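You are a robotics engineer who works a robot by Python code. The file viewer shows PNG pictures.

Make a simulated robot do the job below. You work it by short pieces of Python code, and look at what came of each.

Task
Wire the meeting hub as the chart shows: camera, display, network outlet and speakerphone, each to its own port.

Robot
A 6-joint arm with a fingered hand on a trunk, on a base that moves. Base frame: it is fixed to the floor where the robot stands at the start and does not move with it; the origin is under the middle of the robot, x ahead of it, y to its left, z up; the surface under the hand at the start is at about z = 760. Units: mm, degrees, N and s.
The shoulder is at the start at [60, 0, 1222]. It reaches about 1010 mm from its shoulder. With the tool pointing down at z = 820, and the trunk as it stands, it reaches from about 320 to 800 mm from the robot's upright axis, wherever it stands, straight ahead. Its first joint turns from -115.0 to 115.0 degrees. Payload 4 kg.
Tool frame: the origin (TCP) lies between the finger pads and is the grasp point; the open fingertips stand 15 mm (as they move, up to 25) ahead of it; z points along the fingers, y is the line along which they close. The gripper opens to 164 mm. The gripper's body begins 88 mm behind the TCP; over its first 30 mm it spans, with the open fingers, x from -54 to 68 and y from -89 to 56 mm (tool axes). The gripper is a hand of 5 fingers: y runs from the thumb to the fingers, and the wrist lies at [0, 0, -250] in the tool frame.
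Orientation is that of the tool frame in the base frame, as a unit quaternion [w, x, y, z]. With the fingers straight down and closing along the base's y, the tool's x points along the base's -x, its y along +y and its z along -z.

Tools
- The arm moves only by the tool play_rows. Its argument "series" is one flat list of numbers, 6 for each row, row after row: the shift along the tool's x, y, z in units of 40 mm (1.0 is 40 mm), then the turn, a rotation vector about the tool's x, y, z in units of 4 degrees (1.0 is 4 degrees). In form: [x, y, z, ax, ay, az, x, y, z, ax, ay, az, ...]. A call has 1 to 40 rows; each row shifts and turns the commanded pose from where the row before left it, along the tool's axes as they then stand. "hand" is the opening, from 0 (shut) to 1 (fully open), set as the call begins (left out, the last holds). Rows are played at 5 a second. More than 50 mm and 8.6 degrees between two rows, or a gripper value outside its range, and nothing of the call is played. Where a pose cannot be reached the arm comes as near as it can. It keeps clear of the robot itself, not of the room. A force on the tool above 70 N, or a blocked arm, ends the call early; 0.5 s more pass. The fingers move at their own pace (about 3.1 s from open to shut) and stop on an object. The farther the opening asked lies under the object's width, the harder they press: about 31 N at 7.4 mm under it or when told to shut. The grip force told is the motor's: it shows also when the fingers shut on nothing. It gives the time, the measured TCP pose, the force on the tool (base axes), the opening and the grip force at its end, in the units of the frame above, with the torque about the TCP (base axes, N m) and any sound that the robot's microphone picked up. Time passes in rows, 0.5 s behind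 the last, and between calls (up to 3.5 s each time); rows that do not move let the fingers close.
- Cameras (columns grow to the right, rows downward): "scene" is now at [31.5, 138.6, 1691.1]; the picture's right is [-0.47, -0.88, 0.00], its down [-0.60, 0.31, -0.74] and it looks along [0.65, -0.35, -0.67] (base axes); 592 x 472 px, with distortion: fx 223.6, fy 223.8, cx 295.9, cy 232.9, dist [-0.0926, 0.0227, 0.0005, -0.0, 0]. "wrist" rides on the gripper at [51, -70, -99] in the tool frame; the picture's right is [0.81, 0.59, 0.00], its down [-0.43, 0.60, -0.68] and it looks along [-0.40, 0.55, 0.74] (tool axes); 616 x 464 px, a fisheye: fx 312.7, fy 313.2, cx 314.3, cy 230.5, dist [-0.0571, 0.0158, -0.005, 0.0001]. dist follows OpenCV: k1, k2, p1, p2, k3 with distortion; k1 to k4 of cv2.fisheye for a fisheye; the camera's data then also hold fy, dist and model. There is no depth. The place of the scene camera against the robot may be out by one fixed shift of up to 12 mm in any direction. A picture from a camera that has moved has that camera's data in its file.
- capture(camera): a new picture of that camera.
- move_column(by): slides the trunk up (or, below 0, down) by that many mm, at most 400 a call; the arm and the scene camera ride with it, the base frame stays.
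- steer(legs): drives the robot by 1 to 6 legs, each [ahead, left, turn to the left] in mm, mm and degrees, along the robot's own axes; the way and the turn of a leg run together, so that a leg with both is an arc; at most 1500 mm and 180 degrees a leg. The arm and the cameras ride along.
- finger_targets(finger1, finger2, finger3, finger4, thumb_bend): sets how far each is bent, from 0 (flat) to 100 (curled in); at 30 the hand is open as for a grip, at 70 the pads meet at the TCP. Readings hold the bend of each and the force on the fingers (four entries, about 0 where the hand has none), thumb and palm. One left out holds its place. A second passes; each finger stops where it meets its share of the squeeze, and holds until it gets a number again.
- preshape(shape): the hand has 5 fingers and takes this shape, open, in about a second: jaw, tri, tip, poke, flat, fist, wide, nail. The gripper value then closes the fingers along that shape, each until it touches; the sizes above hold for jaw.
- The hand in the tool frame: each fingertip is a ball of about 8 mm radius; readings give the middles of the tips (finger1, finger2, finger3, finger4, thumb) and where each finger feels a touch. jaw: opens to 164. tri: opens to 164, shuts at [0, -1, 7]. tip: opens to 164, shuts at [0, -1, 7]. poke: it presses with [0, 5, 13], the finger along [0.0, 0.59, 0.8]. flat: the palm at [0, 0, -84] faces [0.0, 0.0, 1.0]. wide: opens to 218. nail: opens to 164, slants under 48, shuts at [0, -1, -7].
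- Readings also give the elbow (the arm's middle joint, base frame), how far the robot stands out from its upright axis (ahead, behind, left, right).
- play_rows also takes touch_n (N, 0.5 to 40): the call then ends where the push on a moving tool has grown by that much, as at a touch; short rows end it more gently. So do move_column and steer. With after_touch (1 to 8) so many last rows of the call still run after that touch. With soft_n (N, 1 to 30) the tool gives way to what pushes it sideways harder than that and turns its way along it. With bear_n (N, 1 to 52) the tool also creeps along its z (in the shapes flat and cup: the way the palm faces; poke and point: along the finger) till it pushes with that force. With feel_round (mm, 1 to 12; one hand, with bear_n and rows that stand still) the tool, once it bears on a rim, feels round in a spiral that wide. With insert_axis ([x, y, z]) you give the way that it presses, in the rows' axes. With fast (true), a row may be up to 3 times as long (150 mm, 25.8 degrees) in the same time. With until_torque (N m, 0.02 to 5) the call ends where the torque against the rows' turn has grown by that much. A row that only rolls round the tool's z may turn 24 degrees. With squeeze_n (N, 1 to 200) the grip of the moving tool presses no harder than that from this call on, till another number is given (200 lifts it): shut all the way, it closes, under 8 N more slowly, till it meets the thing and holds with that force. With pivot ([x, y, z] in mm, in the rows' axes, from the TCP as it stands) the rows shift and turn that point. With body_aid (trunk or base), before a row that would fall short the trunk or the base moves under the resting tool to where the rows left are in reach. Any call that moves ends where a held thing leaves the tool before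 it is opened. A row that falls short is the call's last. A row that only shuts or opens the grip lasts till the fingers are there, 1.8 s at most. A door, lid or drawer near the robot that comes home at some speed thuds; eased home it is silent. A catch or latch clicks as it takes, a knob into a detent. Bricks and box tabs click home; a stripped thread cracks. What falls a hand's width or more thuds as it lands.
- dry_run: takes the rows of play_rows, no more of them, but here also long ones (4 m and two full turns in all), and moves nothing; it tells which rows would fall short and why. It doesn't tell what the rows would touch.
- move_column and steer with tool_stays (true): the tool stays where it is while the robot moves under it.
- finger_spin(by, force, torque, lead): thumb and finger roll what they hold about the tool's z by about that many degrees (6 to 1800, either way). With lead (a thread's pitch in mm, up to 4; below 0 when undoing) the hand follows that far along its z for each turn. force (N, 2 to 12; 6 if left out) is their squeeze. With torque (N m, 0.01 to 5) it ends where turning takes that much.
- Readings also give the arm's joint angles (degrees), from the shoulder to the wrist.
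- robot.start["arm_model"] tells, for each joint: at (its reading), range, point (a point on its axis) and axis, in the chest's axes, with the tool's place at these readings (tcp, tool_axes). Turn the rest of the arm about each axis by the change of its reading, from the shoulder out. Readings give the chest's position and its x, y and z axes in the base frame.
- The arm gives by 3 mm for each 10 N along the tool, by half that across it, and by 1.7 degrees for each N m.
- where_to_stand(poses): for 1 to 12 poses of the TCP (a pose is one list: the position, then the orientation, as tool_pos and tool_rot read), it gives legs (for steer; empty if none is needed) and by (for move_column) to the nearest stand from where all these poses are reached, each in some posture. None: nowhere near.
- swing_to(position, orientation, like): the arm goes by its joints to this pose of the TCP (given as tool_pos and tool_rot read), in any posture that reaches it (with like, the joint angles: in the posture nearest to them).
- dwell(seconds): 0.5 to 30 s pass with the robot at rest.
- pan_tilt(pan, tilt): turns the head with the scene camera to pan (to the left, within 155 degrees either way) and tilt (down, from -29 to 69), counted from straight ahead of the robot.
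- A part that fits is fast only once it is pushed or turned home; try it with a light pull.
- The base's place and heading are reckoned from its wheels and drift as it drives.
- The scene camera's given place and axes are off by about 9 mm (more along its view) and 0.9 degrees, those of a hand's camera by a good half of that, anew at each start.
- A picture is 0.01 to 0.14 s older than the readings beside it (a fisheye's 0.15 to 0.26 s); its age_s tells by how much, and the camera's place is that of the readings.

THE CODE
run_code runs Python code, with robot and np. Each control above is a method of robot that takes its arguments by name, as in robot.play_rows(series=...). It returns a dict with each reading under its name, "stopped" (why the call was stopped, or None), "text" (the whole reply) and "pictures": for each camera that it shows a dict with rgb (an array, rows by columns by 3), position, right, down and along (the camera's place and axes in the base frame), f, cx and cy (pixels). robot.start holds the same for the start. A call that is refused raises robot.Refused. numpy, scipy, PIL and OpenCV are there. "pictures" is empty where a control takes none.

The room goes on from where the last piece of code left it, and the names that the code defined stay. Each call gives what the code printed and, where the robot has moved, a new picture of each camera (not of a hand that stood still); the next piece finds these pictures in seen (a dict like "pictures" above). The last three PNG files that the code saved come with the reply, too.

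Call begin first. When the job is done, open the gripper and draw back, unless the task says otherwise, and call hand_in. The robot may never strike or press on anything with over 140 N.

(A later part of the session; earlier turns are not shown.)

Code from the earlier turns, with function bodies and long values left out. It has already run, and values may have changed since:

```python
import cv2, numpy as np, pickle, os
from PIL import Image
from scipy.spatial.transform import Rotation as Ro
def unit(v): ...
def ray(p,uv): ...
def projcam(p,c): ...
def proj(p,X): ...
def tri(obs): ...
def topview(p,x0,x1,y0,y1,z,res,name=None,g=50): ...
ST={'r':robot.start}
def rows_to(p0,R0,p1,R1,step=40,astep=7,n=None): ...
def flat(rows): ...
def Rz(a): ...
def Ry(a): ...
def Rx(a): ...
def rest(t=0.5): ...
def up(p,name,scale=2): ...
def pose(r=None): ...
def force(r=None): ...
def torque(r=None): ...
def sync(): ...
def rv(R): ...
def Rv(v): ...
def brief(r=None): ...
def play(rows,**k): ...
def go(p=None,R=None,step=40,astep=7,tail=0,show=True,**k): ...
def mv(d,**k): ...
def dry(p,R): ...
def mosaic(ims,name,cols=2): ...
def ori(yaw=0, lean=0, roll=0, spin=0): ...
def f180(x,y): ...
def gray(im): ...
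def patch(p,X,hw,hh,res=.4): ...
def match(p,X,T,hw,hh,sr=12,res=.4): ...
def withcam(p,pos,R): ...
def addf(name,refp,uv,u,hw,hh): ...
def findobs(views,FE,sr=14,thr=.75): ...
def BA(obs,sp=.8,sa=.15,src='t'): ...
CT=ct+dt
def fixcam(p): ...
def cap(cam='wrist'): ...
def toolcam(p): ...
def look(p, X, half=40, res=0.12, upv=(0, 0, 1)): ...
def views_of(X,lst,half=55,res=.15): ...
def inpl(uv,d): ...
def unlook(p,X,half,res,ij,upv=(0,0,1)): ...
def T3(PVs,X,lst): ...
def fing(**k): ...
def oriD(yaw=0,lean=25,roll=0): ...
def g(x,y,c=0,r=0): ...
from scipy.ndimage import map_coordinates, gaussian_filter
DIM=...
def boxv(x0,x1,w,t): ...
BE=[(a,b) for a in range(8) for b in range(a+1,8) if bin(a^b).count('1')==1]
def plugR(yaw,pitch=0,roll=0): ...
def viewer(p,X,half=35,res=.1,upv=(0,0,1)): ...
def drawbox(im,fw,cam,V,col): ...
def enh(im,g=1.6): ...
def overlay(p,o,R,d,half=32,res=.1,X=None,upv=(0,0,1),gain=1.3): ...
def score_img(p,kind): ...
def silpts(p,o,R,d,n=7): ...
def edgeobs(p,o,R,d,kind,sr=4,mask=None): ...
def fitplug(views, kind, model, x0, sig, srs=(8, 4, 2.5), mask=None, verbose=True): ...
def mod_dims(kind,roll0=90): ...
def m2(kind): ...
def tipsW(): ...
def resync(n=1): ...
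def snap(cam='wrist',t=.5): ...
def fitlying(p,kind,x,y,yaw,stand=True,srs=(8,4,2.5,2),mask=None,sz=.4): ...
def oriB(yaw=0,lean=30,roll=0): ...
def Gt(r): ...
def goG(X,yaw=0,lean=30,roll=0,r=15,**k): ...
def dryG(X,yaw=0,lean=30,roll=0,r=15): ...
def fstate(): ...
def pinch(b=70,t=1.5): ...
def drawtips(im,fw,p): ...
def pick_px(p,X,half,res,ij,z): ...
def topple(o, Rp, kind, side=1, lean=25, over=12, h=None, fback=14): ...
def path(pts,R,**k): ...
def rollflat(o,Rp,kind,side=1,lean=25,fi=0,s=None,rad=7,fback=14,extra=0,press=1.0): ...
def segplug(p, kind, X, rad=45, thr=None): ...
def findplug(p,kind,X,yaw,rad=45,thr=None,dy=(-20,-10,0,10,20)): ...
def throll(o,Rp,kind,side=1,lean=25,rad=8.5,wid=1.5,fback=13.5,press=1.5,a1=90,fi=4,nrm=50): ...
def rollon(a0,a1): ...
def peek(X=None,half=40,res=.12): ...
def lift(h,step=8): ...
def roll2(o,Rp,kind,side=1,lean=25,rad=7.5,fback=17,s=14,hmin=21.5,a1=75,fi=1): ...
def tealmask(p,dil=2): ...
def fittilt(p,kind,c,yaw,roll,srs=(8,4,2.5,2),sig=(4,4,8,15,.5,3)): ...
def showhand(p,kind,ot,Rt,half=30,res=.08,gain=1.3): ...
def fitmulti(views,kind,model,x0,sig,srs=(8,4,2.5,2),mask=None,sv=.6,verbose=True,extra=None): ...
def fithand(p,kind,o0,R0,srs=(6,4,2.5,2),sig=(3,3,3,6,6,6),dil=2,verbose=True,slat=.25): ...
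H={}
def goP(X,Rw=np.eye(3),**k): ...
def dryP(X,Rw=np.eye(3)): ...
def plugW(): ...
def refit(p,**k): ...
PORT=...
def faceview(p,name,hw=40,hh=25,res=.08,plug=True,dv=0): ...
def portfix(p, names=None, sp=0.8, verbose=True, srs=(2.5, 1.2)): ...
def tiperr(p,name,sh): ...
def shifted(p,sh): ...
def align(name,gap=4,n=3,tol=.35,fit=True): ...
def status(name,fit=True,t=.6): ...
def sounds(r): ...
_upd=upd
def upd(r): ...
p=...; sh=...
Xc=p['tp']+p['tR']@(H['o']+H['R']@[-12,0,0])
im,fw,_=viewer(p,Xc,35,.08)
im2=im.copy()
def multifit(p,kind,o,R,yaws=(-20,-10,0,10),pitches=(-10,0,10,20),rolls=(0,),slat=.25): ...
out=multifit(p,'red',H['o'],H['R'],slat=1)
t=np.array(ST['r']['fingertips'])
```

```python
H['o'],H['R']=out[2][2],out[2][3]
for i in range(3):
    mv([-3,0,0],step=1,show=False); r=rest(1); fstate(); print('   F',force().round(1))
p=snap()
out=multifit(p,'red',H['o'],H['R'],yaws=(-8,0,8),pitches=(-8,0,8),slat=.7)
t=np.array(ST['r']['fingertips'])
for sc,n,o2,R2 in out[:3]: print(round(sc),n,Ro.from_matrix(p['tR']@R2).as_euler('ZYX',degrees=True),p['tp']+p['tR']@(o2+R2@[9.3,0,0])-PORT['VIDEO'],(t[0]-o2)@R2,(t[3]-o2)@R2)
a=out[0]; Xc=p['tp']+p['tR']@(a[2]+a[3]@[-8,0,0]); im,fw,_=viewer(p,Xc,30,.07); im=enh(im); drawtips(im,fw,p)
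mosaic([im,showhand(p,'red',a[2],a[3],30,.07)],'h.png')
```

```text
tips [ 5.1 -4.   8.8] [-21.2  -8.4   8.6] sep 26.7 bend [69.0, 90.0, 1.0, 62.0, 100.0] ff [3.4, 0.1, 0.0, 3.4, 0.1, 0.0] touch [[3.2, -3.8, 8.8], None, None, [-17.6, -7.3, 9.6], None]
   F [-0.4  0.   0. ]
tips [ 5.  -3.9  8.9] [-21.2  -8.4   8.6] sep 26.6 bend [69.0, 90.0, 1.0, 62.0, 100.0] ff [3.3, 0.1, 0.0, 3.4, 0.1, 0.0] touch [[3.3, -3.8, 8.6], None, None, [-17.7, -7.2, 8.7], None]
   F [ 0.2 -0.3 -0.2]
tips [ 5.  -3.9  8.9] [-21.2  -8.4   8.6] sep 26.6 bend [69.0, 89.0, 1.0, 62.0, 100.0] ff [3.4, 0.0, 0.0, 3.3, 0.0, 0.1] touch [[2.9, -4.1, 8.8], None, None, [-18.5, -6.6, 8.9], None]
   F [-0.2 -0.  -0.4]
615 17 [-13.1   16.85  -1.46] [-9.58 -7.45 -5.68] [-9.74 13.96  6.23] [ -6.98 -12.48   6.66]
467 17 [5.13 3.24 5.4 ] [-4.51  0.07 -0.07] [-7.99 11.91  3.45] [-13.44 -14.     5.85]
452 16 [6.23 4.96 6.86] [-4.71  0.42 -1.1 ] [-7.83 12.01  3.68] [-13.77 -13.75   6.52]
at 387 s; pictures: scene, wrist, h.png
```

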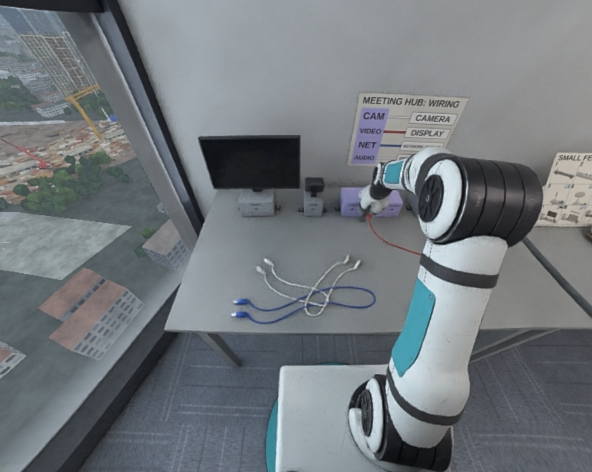

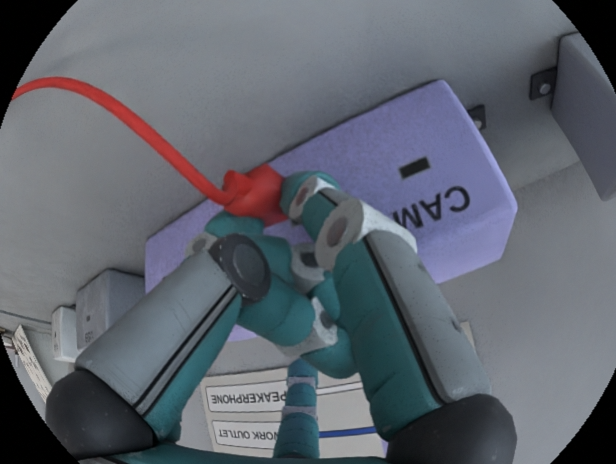

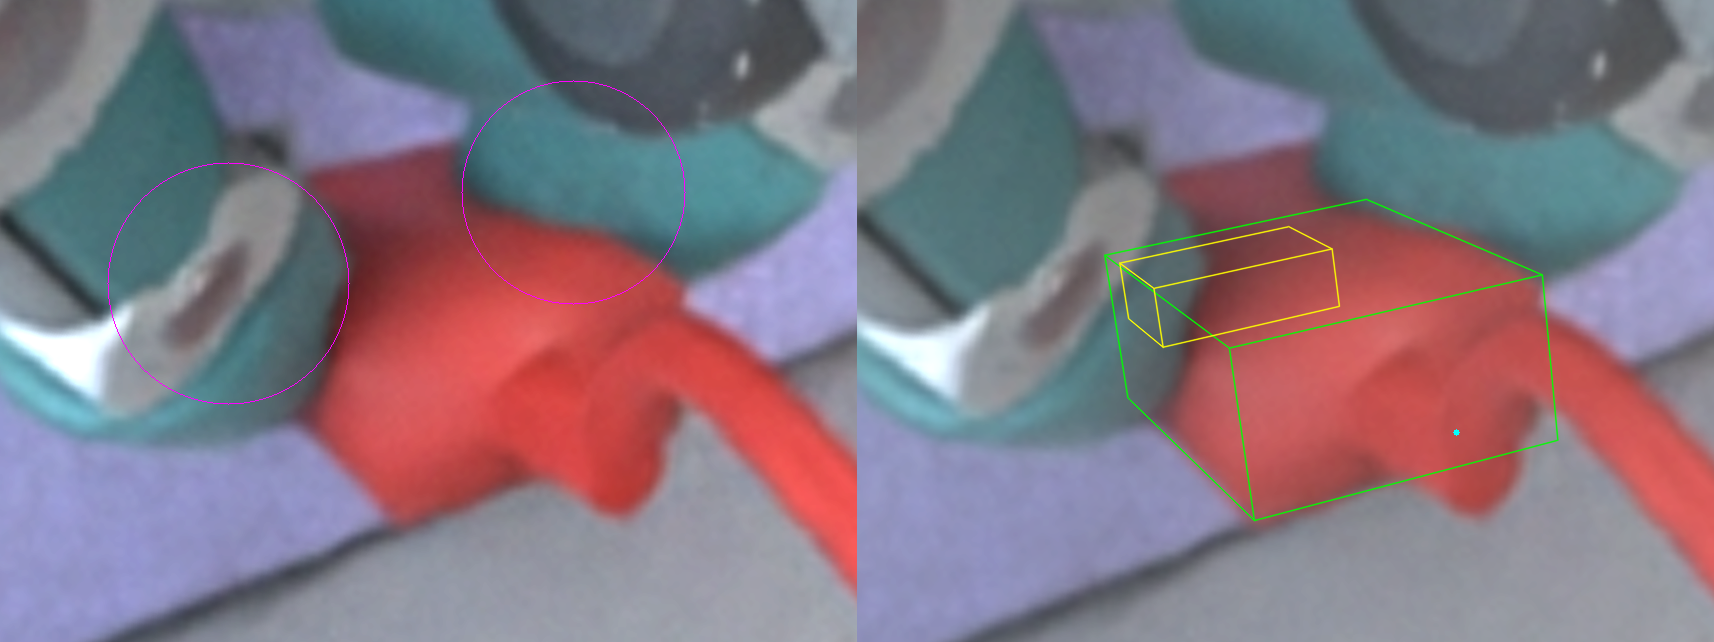

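```python
lib12=r'''
def edgeobs(p,o,R,d,kind,sr=4,mask=None):
    S=score_img(p,kind); V=o+boxv(-d['L'],0,d['W'],d['T'])@R.T; cc=proj(p,V.mean(0))[0]; out=[]
    for a,b,t in silpts(p,o,R,d,9):
        q=proj(p,[V[a]+(V[b]-V[a])*t,V[a]+(V[b]-V[a])*(t+.01)]); tg=unit(q[1]-q[0]); n=np.array([-tg[1],tg[0]]); q=q[0]
        if n@(q-cc)<0: n=-n
        s=np.arange(-sr-2.5,sr+2.51,.1)
        pr=np.mean([map_coordinates(S,[q[1]+s*n[1]+k*tg[1],q[0]+s*n[0]+k*tg[0]],order=1) for k in(-.7,0,.7)],0)
        g=gaussian_filter(pr[15:-35]-pr[35:-15],4); ss=s[25:-25]
        w=g*(1-.3*(ss/sr)**2)
        if kind!='white': w=np.where(pr[50:]<12,w,0)
        i=np.argmax(w)
        if w[i]<8 or i in(0,len(g)-1) or g[i]<g[i-1] or g[i]<g[i+1]-.3: 
            # allow small climb to the local peak
            j=i
            while j<len(g)-1 and g[j+1]>g[j] and j-i<6: j+=1
            while j>0 and g[j-1]>g[j] and i-j<6: j-=1
            if w[i]<8 or j in(0,len(g)-1) or abs(j-i)>=6: continue
            i=j
        e=q+ss[i]*n
        if mask is not None and mask[int(np.clip(round(e[1]),0,463)),int(np.clip(round(e[0]),0,615))]: continue
        out.append((a,b,t,e,n,g[i]))
    return out
def silpts(p,o,R,d,n=7):
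    V=o+boxv(-d['L'],0,d['W'],d['T'])@R.T; c=V.mean(0); out=[]
    for ei,(a,b) in enumerate(BE):
        vis=[]
        for bit in (1,2,4):
            if (a^b)==bit: continue
            fc=V[[i for i in range(8) if (i&bit)==(a&bit)]].mean(0); vis.append((fc-c)@(p['position']-fc)>0)
        if vis[0]!=vis[1]:
            m={4:16,2:10,1:5}[a^b]
            for t in np.linspace(.08,.92,m): out.append((a,b,t))
    return out
def showhand(p,kind,ot,Rt,half=30,res=.08,gain=1.3):
    X=p['tp']+p['tR']@(ot+Rt@[-10,0,0]); im=overlay(p,p['tp']+p['tR']@ot,p['tR']@Rt,DIM[kind],half,res,X=X,gain=gain)
    _,fw,_=viewer(p,X,half,res)
    for w in edgeobs(toolcam(p),ot,Rt,DIM[kind],kind,2,tealmask(p,2)):
        q=fw(p['position']+ray(p,w[3])[0]*100)[0]; cv2.circle(im,(int(q[0]),int(q[1])),2,(0,0,255),-1)
    return im
'''
open('lib12.py','w').write(lib12); exec(lib12)
out=multifit(p,'red',H['o'],H['R'],yaws=(-8,0,8),pitches=(-8,0,8),slat=.5)
for sc,n,o2,R2 in out[:4]: print(round(sc),n,Ro.from_matrix(p['tR']@R2).as_euler('ZYX',degrees=True),p['tp']+p['tR']@(o2+R2@[9.3,0,0])-PORT['VIDEO'],(t[0]-o2)@R2,(t[3]-o2)@R2)
mosaic([showhand(p,'red',a[2],a[3],30,.07) for a in (out[0],out[3])],'h.png')
```

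```text
912 28 [-5.18  3.56  0.47] [-6.   -3.83  1.07] [-8.6  12.35  3.18] [ -9.31 -14.22   3.61]
882 24 [-14.45  18.61  -4.1 ] [-9.36 -8.56 -7.22] [-11.18  14.23   7.52] [ -7.86 -12.14   7.02]
880 27 [-5.16  3.52  0.61] [-6.05 -3.8   1.13] [-8.54 12.33  3.11] [ -9.26 -14.24   3.6 ]
844 27 [-5.95  3.43  0.3 ] [-6.15 -4.18  1.2 ] [-8.63 12.47  3.12] [ -8.99 -14.11   3.5 ]
at 387 s; pictures: h.png
```

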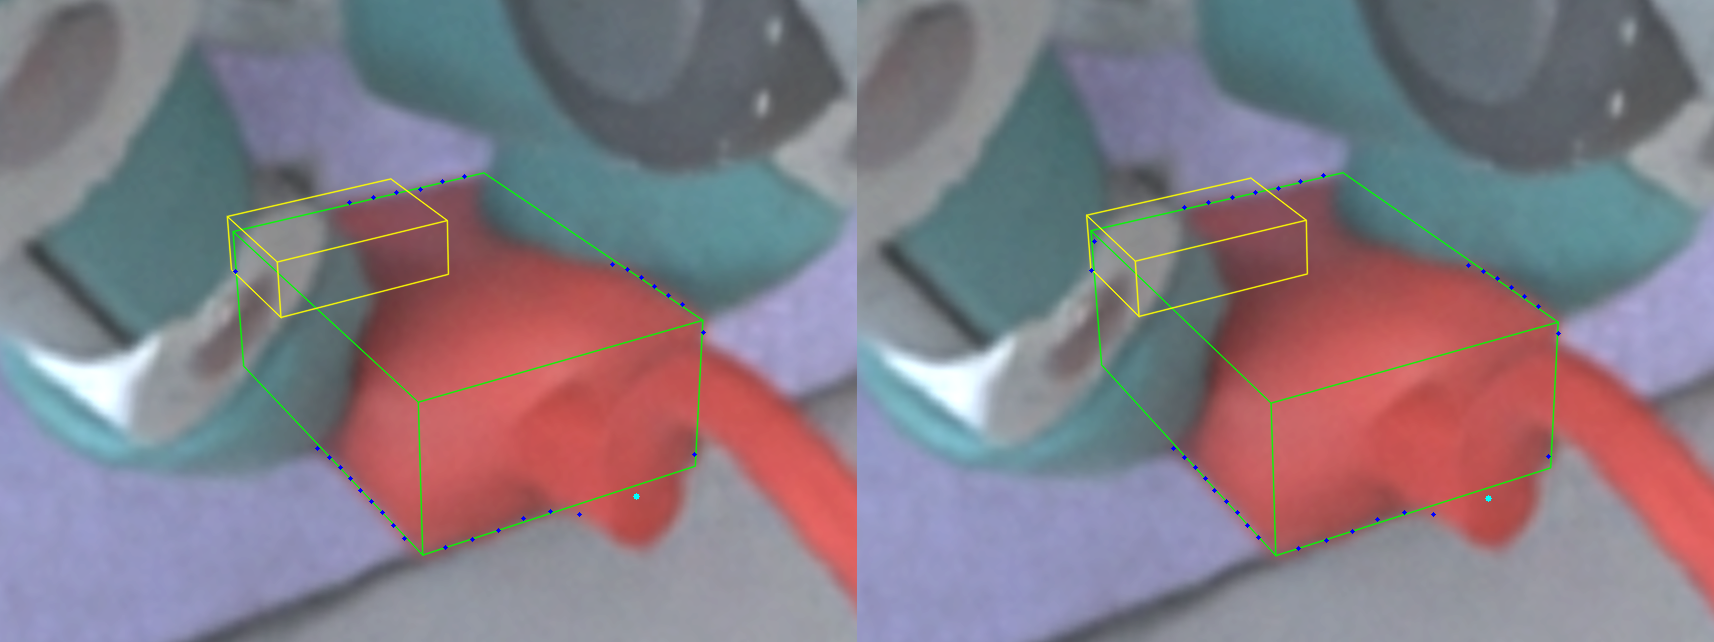

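```python
H['o'],H['R']=out[0][2],out[0][3]
def refit(p,**k):
    k.setdefault('slat',.5)
    H['o'],H['R']=fithand(p,H['kind'],H['o'],H['R'],**k); return showhand(p,H['kind'],H['o'],H['R'])
p,sh,e=align('VIDEO',gap=5,n=4)
a=faceview(shifted(p,sh),'VIDEO',25,18,.06); b=showhand(p,'red',H['o'],H['R'],25,.06)
for i in range(5):
    mv([1.5,0,0],step=1,show=False); p,sh,e=status('VIDEO',t=1)
    if force()[0]<-1: break
mosaic([a,b,faceview(shifted(p,sh),'VIDEO',25,18,.06),showhand(p,'red',H['o'],H['R'],25,.06)],'a.png')
```

```text
port shift [-0.19 -0.19  0.85] sd [0.17 0.11 0.11] {('CAM', 'h'): 14, ('CAM', 'v'): 6, ('VIDEO', 'h'): 2, ('VIDEO', 'v'): 2, ('NET', 'h'): 1, ('NET', 'v'): 1, ('AUDIO', 'h'): 7, ('AUDIO', 'v'): 2} med 0.15
 tip err [-5.92 -3.78  0.23] ypr [-5.5  3.7  0.4]
port shift [-0.32 -0.34  1.51] sd [0.11 0.1  0.07] {('CAM', 'h'): 14, ('CAM', 'v'): 6, ('VIDEO', 'h'): 4, ('VIDEO', 'v'): 3, ('NET', 'h'): 4, ('NET', 'v'): 2, ('AUDIO', 'h'): 14, ('AUDIO', 'v'): 6} med 0.15
 tip err [-6.1  -0.88  0.16] ypr [0.2 0.2 0.5]
port shift [ 0.5  -0.37  1.14] sd [0.11 0.1  0.07] {('CAM', 'h'): 14, ('CAM', 'v'): 6, ('VIDEO', 'h'): 4, ('VIDEO', 'v'): 2, ('NET', 'h'): 1, ('AUDIO', 'h'): 14, ('AUDIO', 'v'): 6} med 0.1
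 tip err [-5.52  0.7   0.35] ypr [ 0.9 -0.   0.4]
port shift [-0.59 -1.1   0.95] sd [0.13 0.11 0.08] {('CAM', 'h'): 14, ('CAM', 'v'): 6, ('VIDEO', 'h'): 4, ('VIDEO', 'v'): 2, ('NET', 'h'): 3, ('NET', 'v'): 1, ('AUDIO', 'h'): 14, ('AUDIO', 'v'): 6} med 0.18
 tip err [-4.74 -0.56 -0.1 ] ypr [-0.6  0.1  0.2]
tip end centre rel. port [-4.74 -0.56 -0.1 ]
tip [-2.6 -0.1 -0.5] ypr [-0.   0.4  0.1] F [-0.1 -0.  -0. ] ff 3.3 3.3 tips [ 6.5 -4.3  8.7] [-21.2  -8.4   8.6] tcp [863.2  94.4 817.1]
tip [-0.4 -0.3 -0.9] ypr [ 0.3  0.3 -0.9] F [-0.  -0.  -0.1] ff 3.3 3.3 tips [ 6.5 -4.3  8.7] [-21.2  -8.4   8.6] tcp [865.   94.2 816.9]
tip [0.7 0.4 0.4] ypr [ 1.2 -2.9  0.1] F [-0.6  0.6  0.2] ff 4.1 3.6 tips [ 6.5 -4.3  8.7] [-21.2  -8.4   8.6] tcp [866.2  94.6 817. ]
tip [0.8 0.1 0.7] ypr [-0.3 -2.7  0.5] F [-2.6  0.1  0.5] ff 4.2 3.9 tips [ 5.2 -4.3  9.6] [-21.5  -9.4   8.9] tcp [867.3  95.  817.5]
tip end centre rel. port [0.8  0.12 0.72]
at 399 s; pictures: scene, wrist, a.png
```

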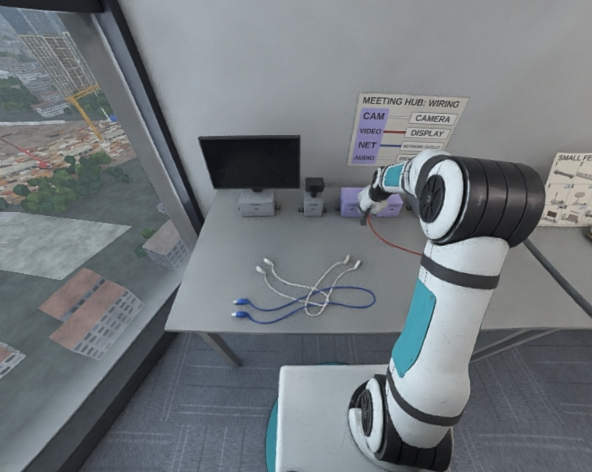

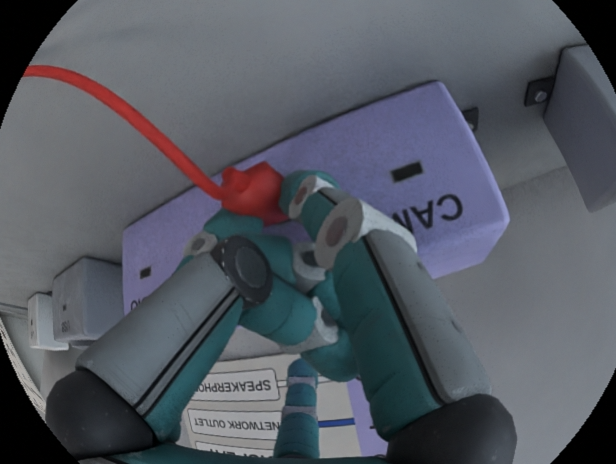

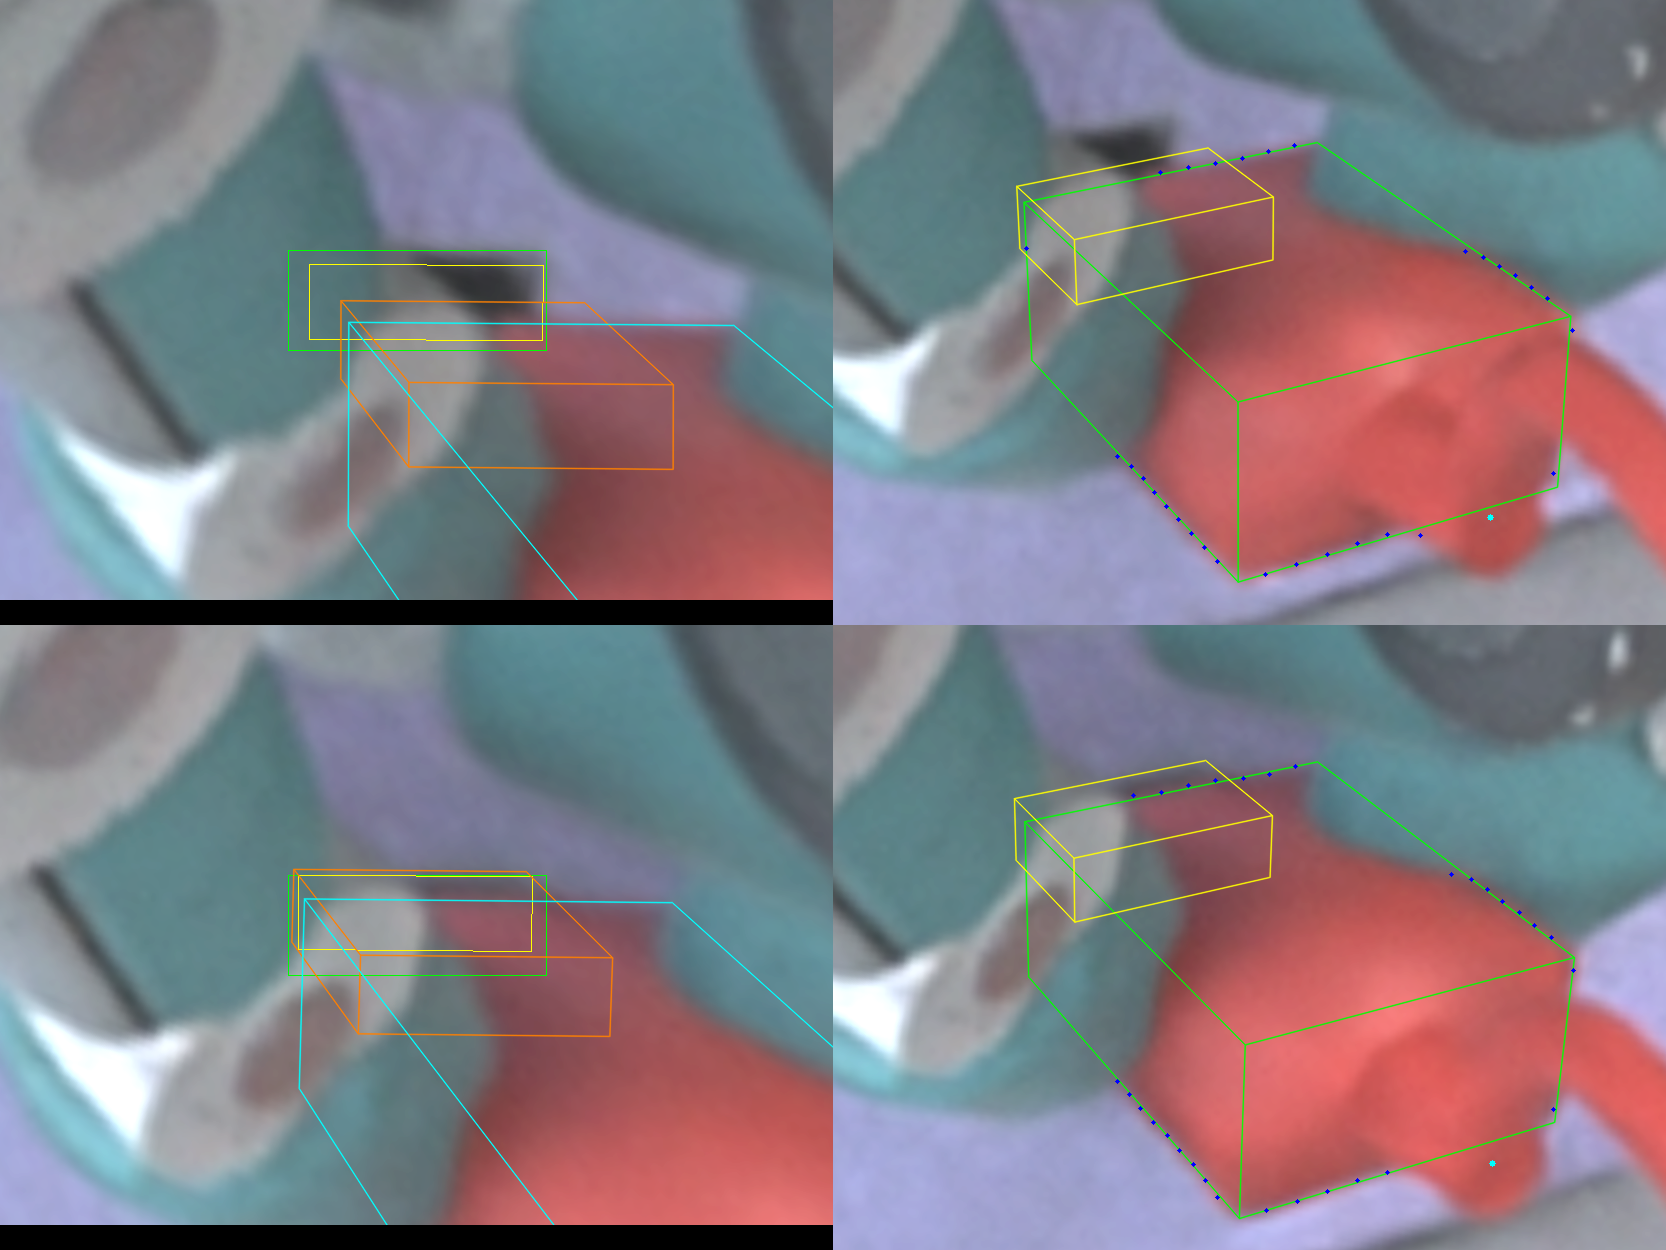

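```python
mv([-6,0,0],step=2,show=False); mv([-60,0,0],step=10,show=False); mv([0,0,-28],step=8,show=False)
ims=[]
for b in (72,74,77,80):
    pinch(b,2); p=snap(); ims.append(refit(p,srs=(6,4,2.5,2)))
    if ST['r']['finger forces'][0]<1: break
mosaic(ims,'a.png')
```

```text
tips [20.4 -2.9  9.7] [-7.7 -0.7  6.8] sep 28.3 bend [62.0, 92.0, 1.0, 70.0, 100.0] ff [2.0, 0.0, 0.1, 2.1, 0.0, 0.0] touch [[18.2, -1.6, 9.7], None, None, [-3.4, -2.6, 11.1], None]
n [[8]] med px 0.13 x [-9.42 12.12  4.36  2.23  7.13 18.24] sd [0.93 0.26 0.6  2.93 1.09 1.19]
 tips in plug frame [ 6.6  14.07 -3.67] [  1.31 -12.74   3.84] world yaw,pitch(down+),roll [18.21  3.87  2.81] front [798.6  97.1 780.5]
tips [15.3 -3.1  7.9] [-9.5 -3.7  6.7] sep 24.8 bend [65.0, 92.0, 1.0, 68.0, 100.0] ff [8.0, 0.0, 0.0, 8.0, 0.0, 0.0] touch [[12.5, -3.1, 8.1], None, None, [-7.9, -4.2, 10.7], None]
n [[18]] med px 0.24 x [ 2.9  -2.39 -1.9  -7.31 -4.08 -8.84] sd [1.08 0.69 0.62 3.33 2.55 2.44]
 tips in plug frame [-0.18 11.92  1.81] [ -2.36 -12.79   3.15] world yaw,pitch(down+),roll [ 9.45 -0.37 -4.79] front [801.95  95.78 778.3 ]
tips [14.7 -2.2  8. ] [-11.   -0.4   7.4] sep 25.8 bend [66.0, 92.0, 1.0, 68.0, 100.0] ff [9.4, 0.1, 0.1, 9.7, 0.0, 0.0] touch [[11.6, -2.1, 7.3], None, None, [-8.6, -1.4, 9.2], None]
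n [[20]] med px 0.18 x [ 1.11 -1.46  1.04 -0.39  0.44 -1.62] sd [0.83 0.52 0.73 3.02 2.13 1.8 ]
 tips in plug frame [-0.84 12.72  1.19] [  0.05 -12.98   2.96] world yaw,pitch(down+),roll [ 7.8  -0.07 -5.17] front [803.26  94.62 779.46]
tips [14.1 -0.9  6.2] [-10.7   0.    7.2] sep 24.8 bend [67.0, 92.0, 1.0, 69.0, 100.0] ff [10.1, 0.0, 0.1, 10.3, 0.1, 0.0] touch [[12.0, -1.0, 6.4], None, None, [-8.1, 0.0, 8.0], None]
n [[27]] med px 0.17 x [-1.79 -0.11  0.81  5.17  4.59 -4.76] sd [0.86 0.5  0.67 2.38 0.92 1.04]
 tips in plug frame [ 0.05 12.49  1.53] [  2.88 -12.07   3.83] world yaw,pitch(down+),roll [ 2.83  4.3  -0.18] front [801.49  94.34 780.27]
at 417 s; pictures: scene, wrist, a.png
```

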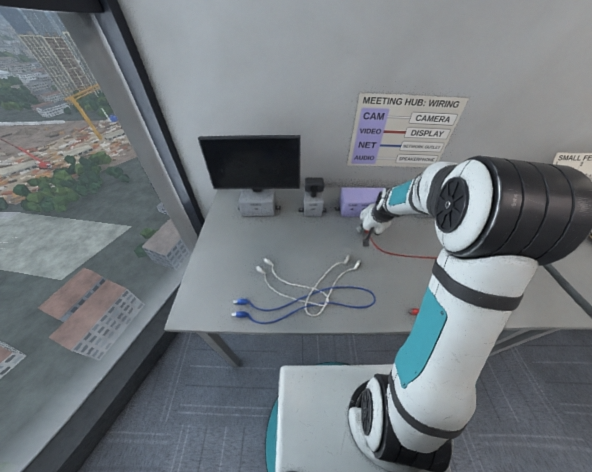

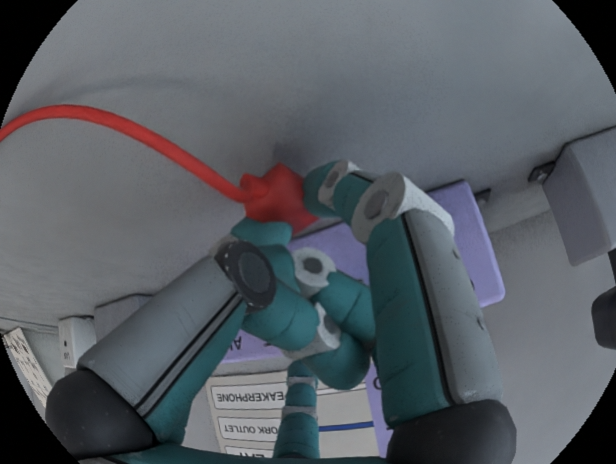

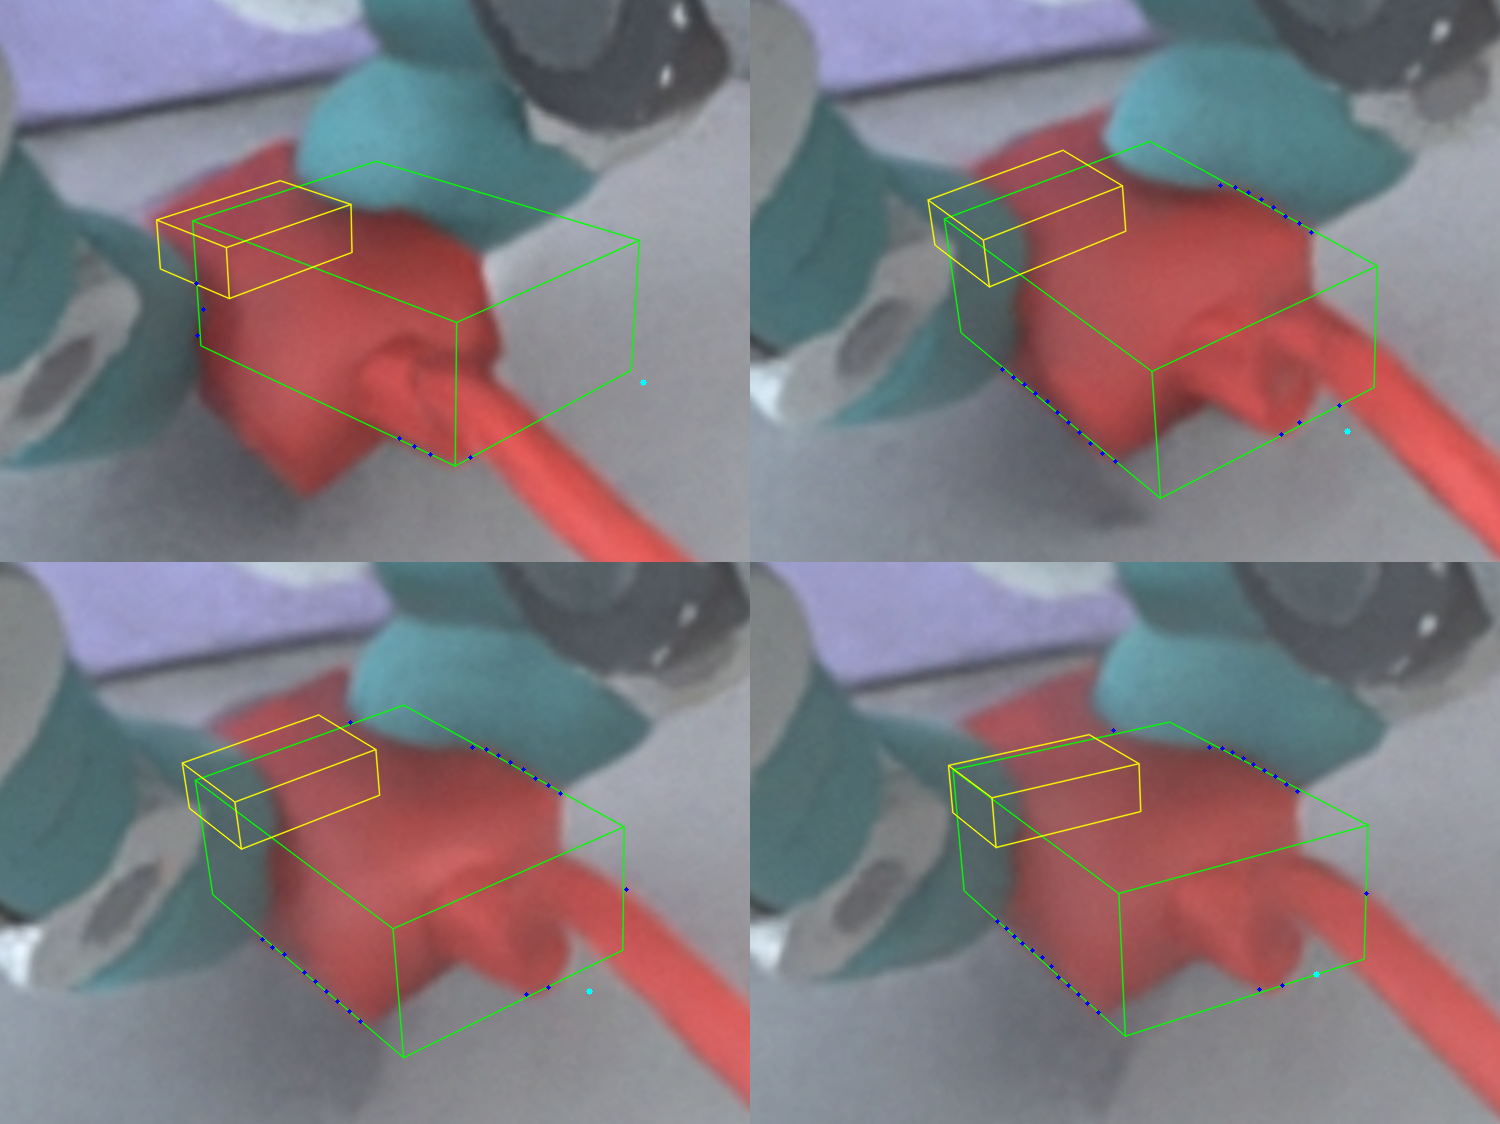

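```python
def reacq(p,kind,fs=(8,14,20),yaws=(-12,0,12),pitches=(-10,0,10),rolls=(0,),slat=.5,R0=None,verbose=True):
    t=np.array(p['read']['fingertips']); mid=(t[0]+t[3])/2; tc=toolcam(p); tm=tealmask(p,2); d=DIM[kind]; out=[]
    if R0 is None: R0=oriB(0,25).T
    for f in fs:
        for y in yaws:
            for pt in pitches:
                for ro in rolls:
                    R1=R0@Rz(y)@Ry(pt)@Rx(ro); o1=mid+R1@[f,0,-3]
                    o2,R2=fithand(p,kind,o1,R1,verbose=False,sig=(5,3,3,10,10,10),slat=slat,srs=(7,4,2))
                    ob=edgeobs(tc,o2,R2,d,kind,1.0,tm); out.append((sum(min(w[5],30) for w in ob),len(ob),o2,R2))
    out.sort(key=lambda a:-a[0])
    if verbose:
        for sc,n,o2,R2 in out[:3]: print(round(sc),n,'ypr',Ro.from_matrix(p['tR']@R2).as_euler('ZYX',degrees=True).round(1),'tips',((t[0]-o2)@R2).round(1),((t[3]-o2)@R2).round(1))
    H.update(kind=kind,o=out[0][2],R=out[0][3]); return refit(p,srs=(2.5,2),verbose=verbose)
import time; t0=time.time()
Image.fromarray(reacq(p,'red')).save('h.png'); print(time.time()-t0)
```

```text
699 29 ypr [10.6 -5.1 -9.9] tips [-8.6 12.3  3.7] [ -8.8 -12.4   1.6]
683 28 ypr [ 10.3  -5.4 -10.6] tips [-8.3 12.2  3.7] [ -8.3 -12.5   1.2]
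682 28 ypr [ 10.2  -5.3 -10.5] tips [-8.3 12.2  3.6] [ -8.3 -12.5   1.2]
n [[29]] med px 0.1 x [-0.31  0.07  0.23 -0.7  -0.13 -0.23] sd [0.32 0.34 0.25 1.14 0.51 0.97]
 tips in plug frame [-8.31 12.17  3.67] [ -8.39 -12.55   1.28] world yaw,pitch(down+),roll [ 10.42  -5.26 -10.53] front [811.59  95.92 781.14]
4.2597362995147705
at 417 s; pictures: h.png
```

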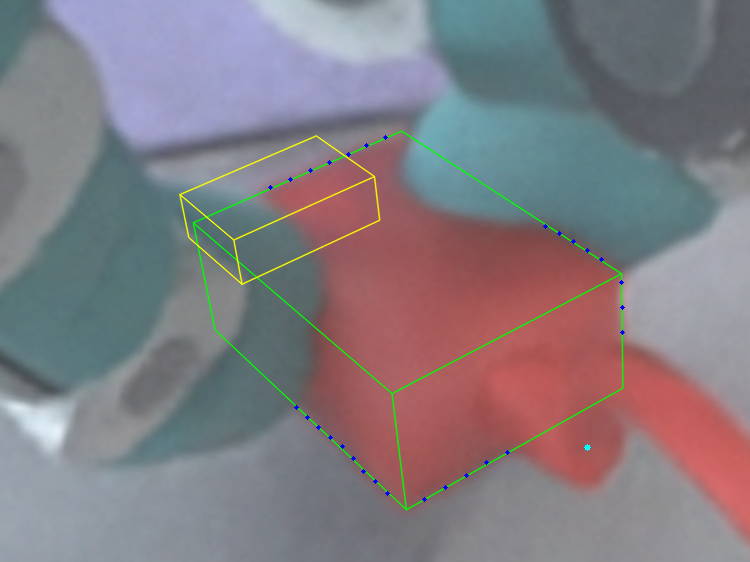

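```python
def clearance(name):
    R=H['R'].T; tp=PORT[name]-R@H['o']; T=tp+np.array(ST['r']['fingertips'])@R.T
    print('seated tips rel. port\n',(T-PORT[name]).round(0),'\n tool z',R[:,2].round(2),'cam',(tp+R@CT-PORT[name]).round(0))
clearance('VIDEO')
mv([0,0,28],step=8,show=False)
goP(PORT['VIDEO']+[-45,0,0],step=8,astep=3,show=False); goP(PORT['VIDEO']+[-19,0,0],step=4,touch_n=2,show=False)
p,sh,e=align('VIDEO',gap=4,n=4)
a=faceview(shifted(p,sh),'VIDEO',25,18,.06); b=showhand(p,'red',H['o'],H['R'],25,.06)
for i in range(9):
    mv([1.5,0,0],step=1,show=False); p,sh,e=status('VIDEO',t=1)
    if force()[0]<-5: break
mosaic([a,b,faceview(shifted(p,sh),'VIDEO',25,18,.06),showhand(p,'red',H['o'],H['R'],25,.06)],'a.png')
```

```text
seated tips rel. port
 [[ -8.  12.   4.]
 [-35. -12.  32.]
 [ 69. -79.  49.]
 [ -8. -13.   1.]
 [ -1.  -7.  65.]] 
 tool z [ 0.38  0.05 -0.92] cam [-98.  51.  73.]
port shift [ 1.01  0.09 -0.36] sd [0.31 0.1  0.2 ] {('CAM', 'h'): 14, ('CAM', 'v'): 6, ('VIDEO', 'h'): 12, ('VIDEO', 'v'): 3} med 0.16
 tip err [-10.47   0.59   0.5 ] ypr [-0.7 -0.2 -0.3]
port shift [ 1.69 -0.67 -0.38] sd [0.37 0.1  0.25] {('CAM', 'h'): 14, ('CAM', 'v'): 6, ('VIDEO', 'h'): 7, ('VIDEO', 'v'): 3} med 0.18
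 tip err [-3.9   0.94  0.56] ypr [-0.6 -0.1 -0.1]
port shift [1.52 0.37 0.08] sd [0.24 0.09 0.17] {('CAM', 'h'): 14, ('CAM', 'v'): 6, ('VIDEO', 'h'): 6, ('VIDEO', 'v'): 2, ('NET', 'v'): 1} med 0.1
 tip err [-3.72 -0.76  0.51] ypr [-0.3  0.2 -0.4]
port shift [ 1.09  0.15 -0.  ] sd [0.34 0.1  0.23] {('CAM', 'h'): 14, ('CAM', 'v'): 6, ('VIDEO', 'h'): 9, ('VIDEO', 'v'): 2, ('NET', 'v'): 1} med 0.14
 tip err [-4.53  0.61  0.34] ypr [ 0.1  0.1 -0.3]
tip end centre rel. port [-4.53  0.61  0.34]
tip [-2.2  0.2 -0.3] ypr [ 0.1  0.4 -0.1] F [ 0.  -0.  -0.2] ff 9.9 10.4 tips [14.1 -0.9  6.2] [-10.7   0.    7.2] tcp [861.7  84.5 813. ]
tip [0.3 0.7 0.5] ypr [ 2.  -3.8 -0.1] F [-0.7  0.3  0.8] ff 10.5 10.6 tips [14.8 -1.1  6.3] [-10.7   0.    7.2] tcp [864.   84.2 812.5]
tip [0.3 0.8 0.8] ypr [ 2.6 -5.4 -0.1] F [-2.8 -0.2  0.8] ff 10.4 10.8 tips [14.  -1.2  6.7] [-10.7   0.    7.2] tcp [864.2  84.3 812.7]
tip [0.3 1.1 1.1] ypr [ 3.1 -6.7 -0.3] F [-4.  -0.5  1.9] ff 10.6 11.2 tips [14.  -1.2  6.7] [-10.7   0.    7.2] tcp [864.7  84.4 812.7]
tip [0.3 1.2 1.6] ypr [ 4.3 -6.9 -0.1] F [-4.6 -0.9  1.4] ff 10.5 11.3 tips [13.9 -3.1  7.9] [-10.8  -1.9   6.9] tcp [865.3  83.9 813.3]
tip [-0.2  1.2  1.8] ypr [ 4.  -7.5 -1.4] F [-6.8 -0.9  2.8] ff 11.0 11.6 tips [13.6 -4.2  8.3] [-10.8  -1.9   6.9] tcp [865.8  83.8 813.4]
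tip end centre rel. port [-0.23  1.2   1.77]
at 436 s; pictures: scene, wrist, a.png
```

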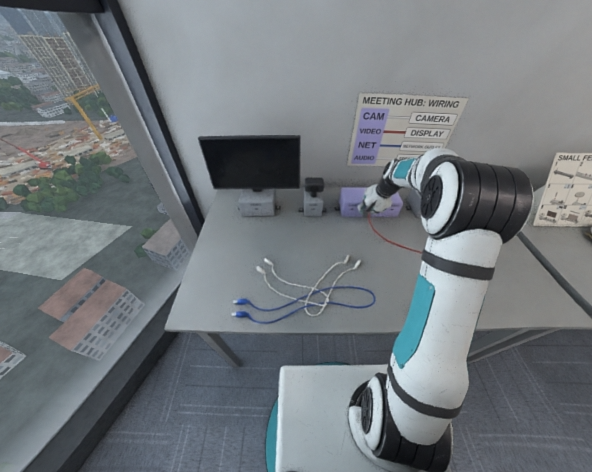

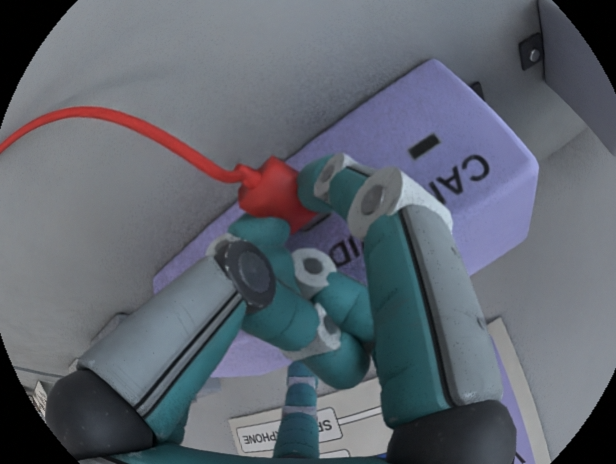

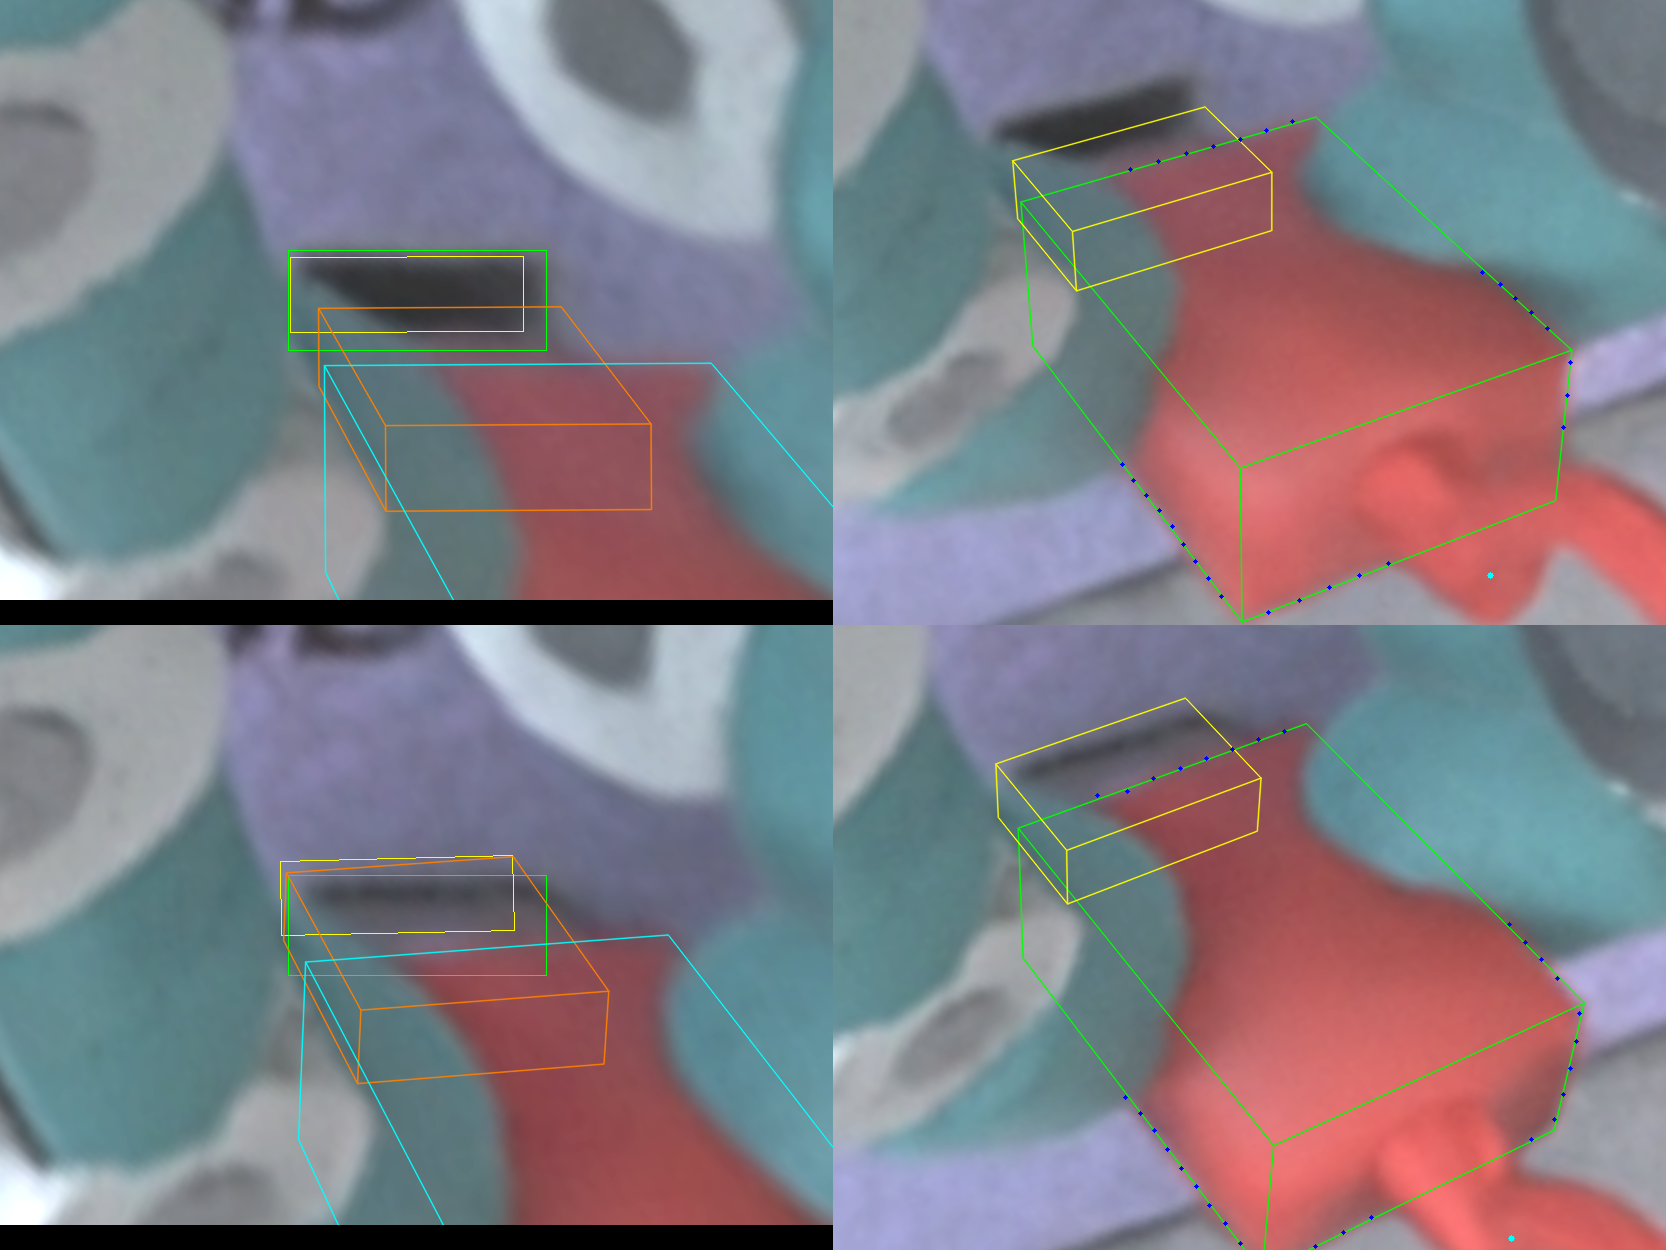

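```python
ims=[]
for i in range(4):
    mv([0,0.25,1],step=1,show=False); p,sh,e=status('VIDEO',t=1); ims.append(faceview(shifted(p,sh),'VIDEO',25,18,.07))
    if force()[2]<.2: break
mosaic(ims,'a.png')
```

```text
tip [ 2.7  1.4 -0. ] ypr [ 4.2 -4.4 -2. ] F [-5.7 -1.1  1.3] ff 10.5 11.7 tips [13.6 -4.2  8.3] [-10.8  -1.9   6.9] tcp [868.9  84.2 812.6]
tip end centre rel. port [ 2.66  1.4  -0.04]
tip [1.7 1.2 0.5] ypr [ 4.1 -3.9 -2.5] F [-5.6 -1.2  0.9] ff 10.4 11.7 tips [13.6 -4.2  8.3] [-10.8  -1.9   6.9] tcp [868.   84.  813.3]
tip end centre rel. port [1.7  1.23 0.49]
tip [0.3 0.4 2.1] ypr [ 2.  -1.1 -2.5] F [-3.  -1.3 -0.7] ff 9.4 11.7 tips [14.  -3.2  8. ] [-11.7  -0.2   7.1] tcp [866.2  84.3 815.8]
tip end centre rel. port [0.33 0.41 2.09]
at 441 s; pictures: scene, wrist, a.png
```

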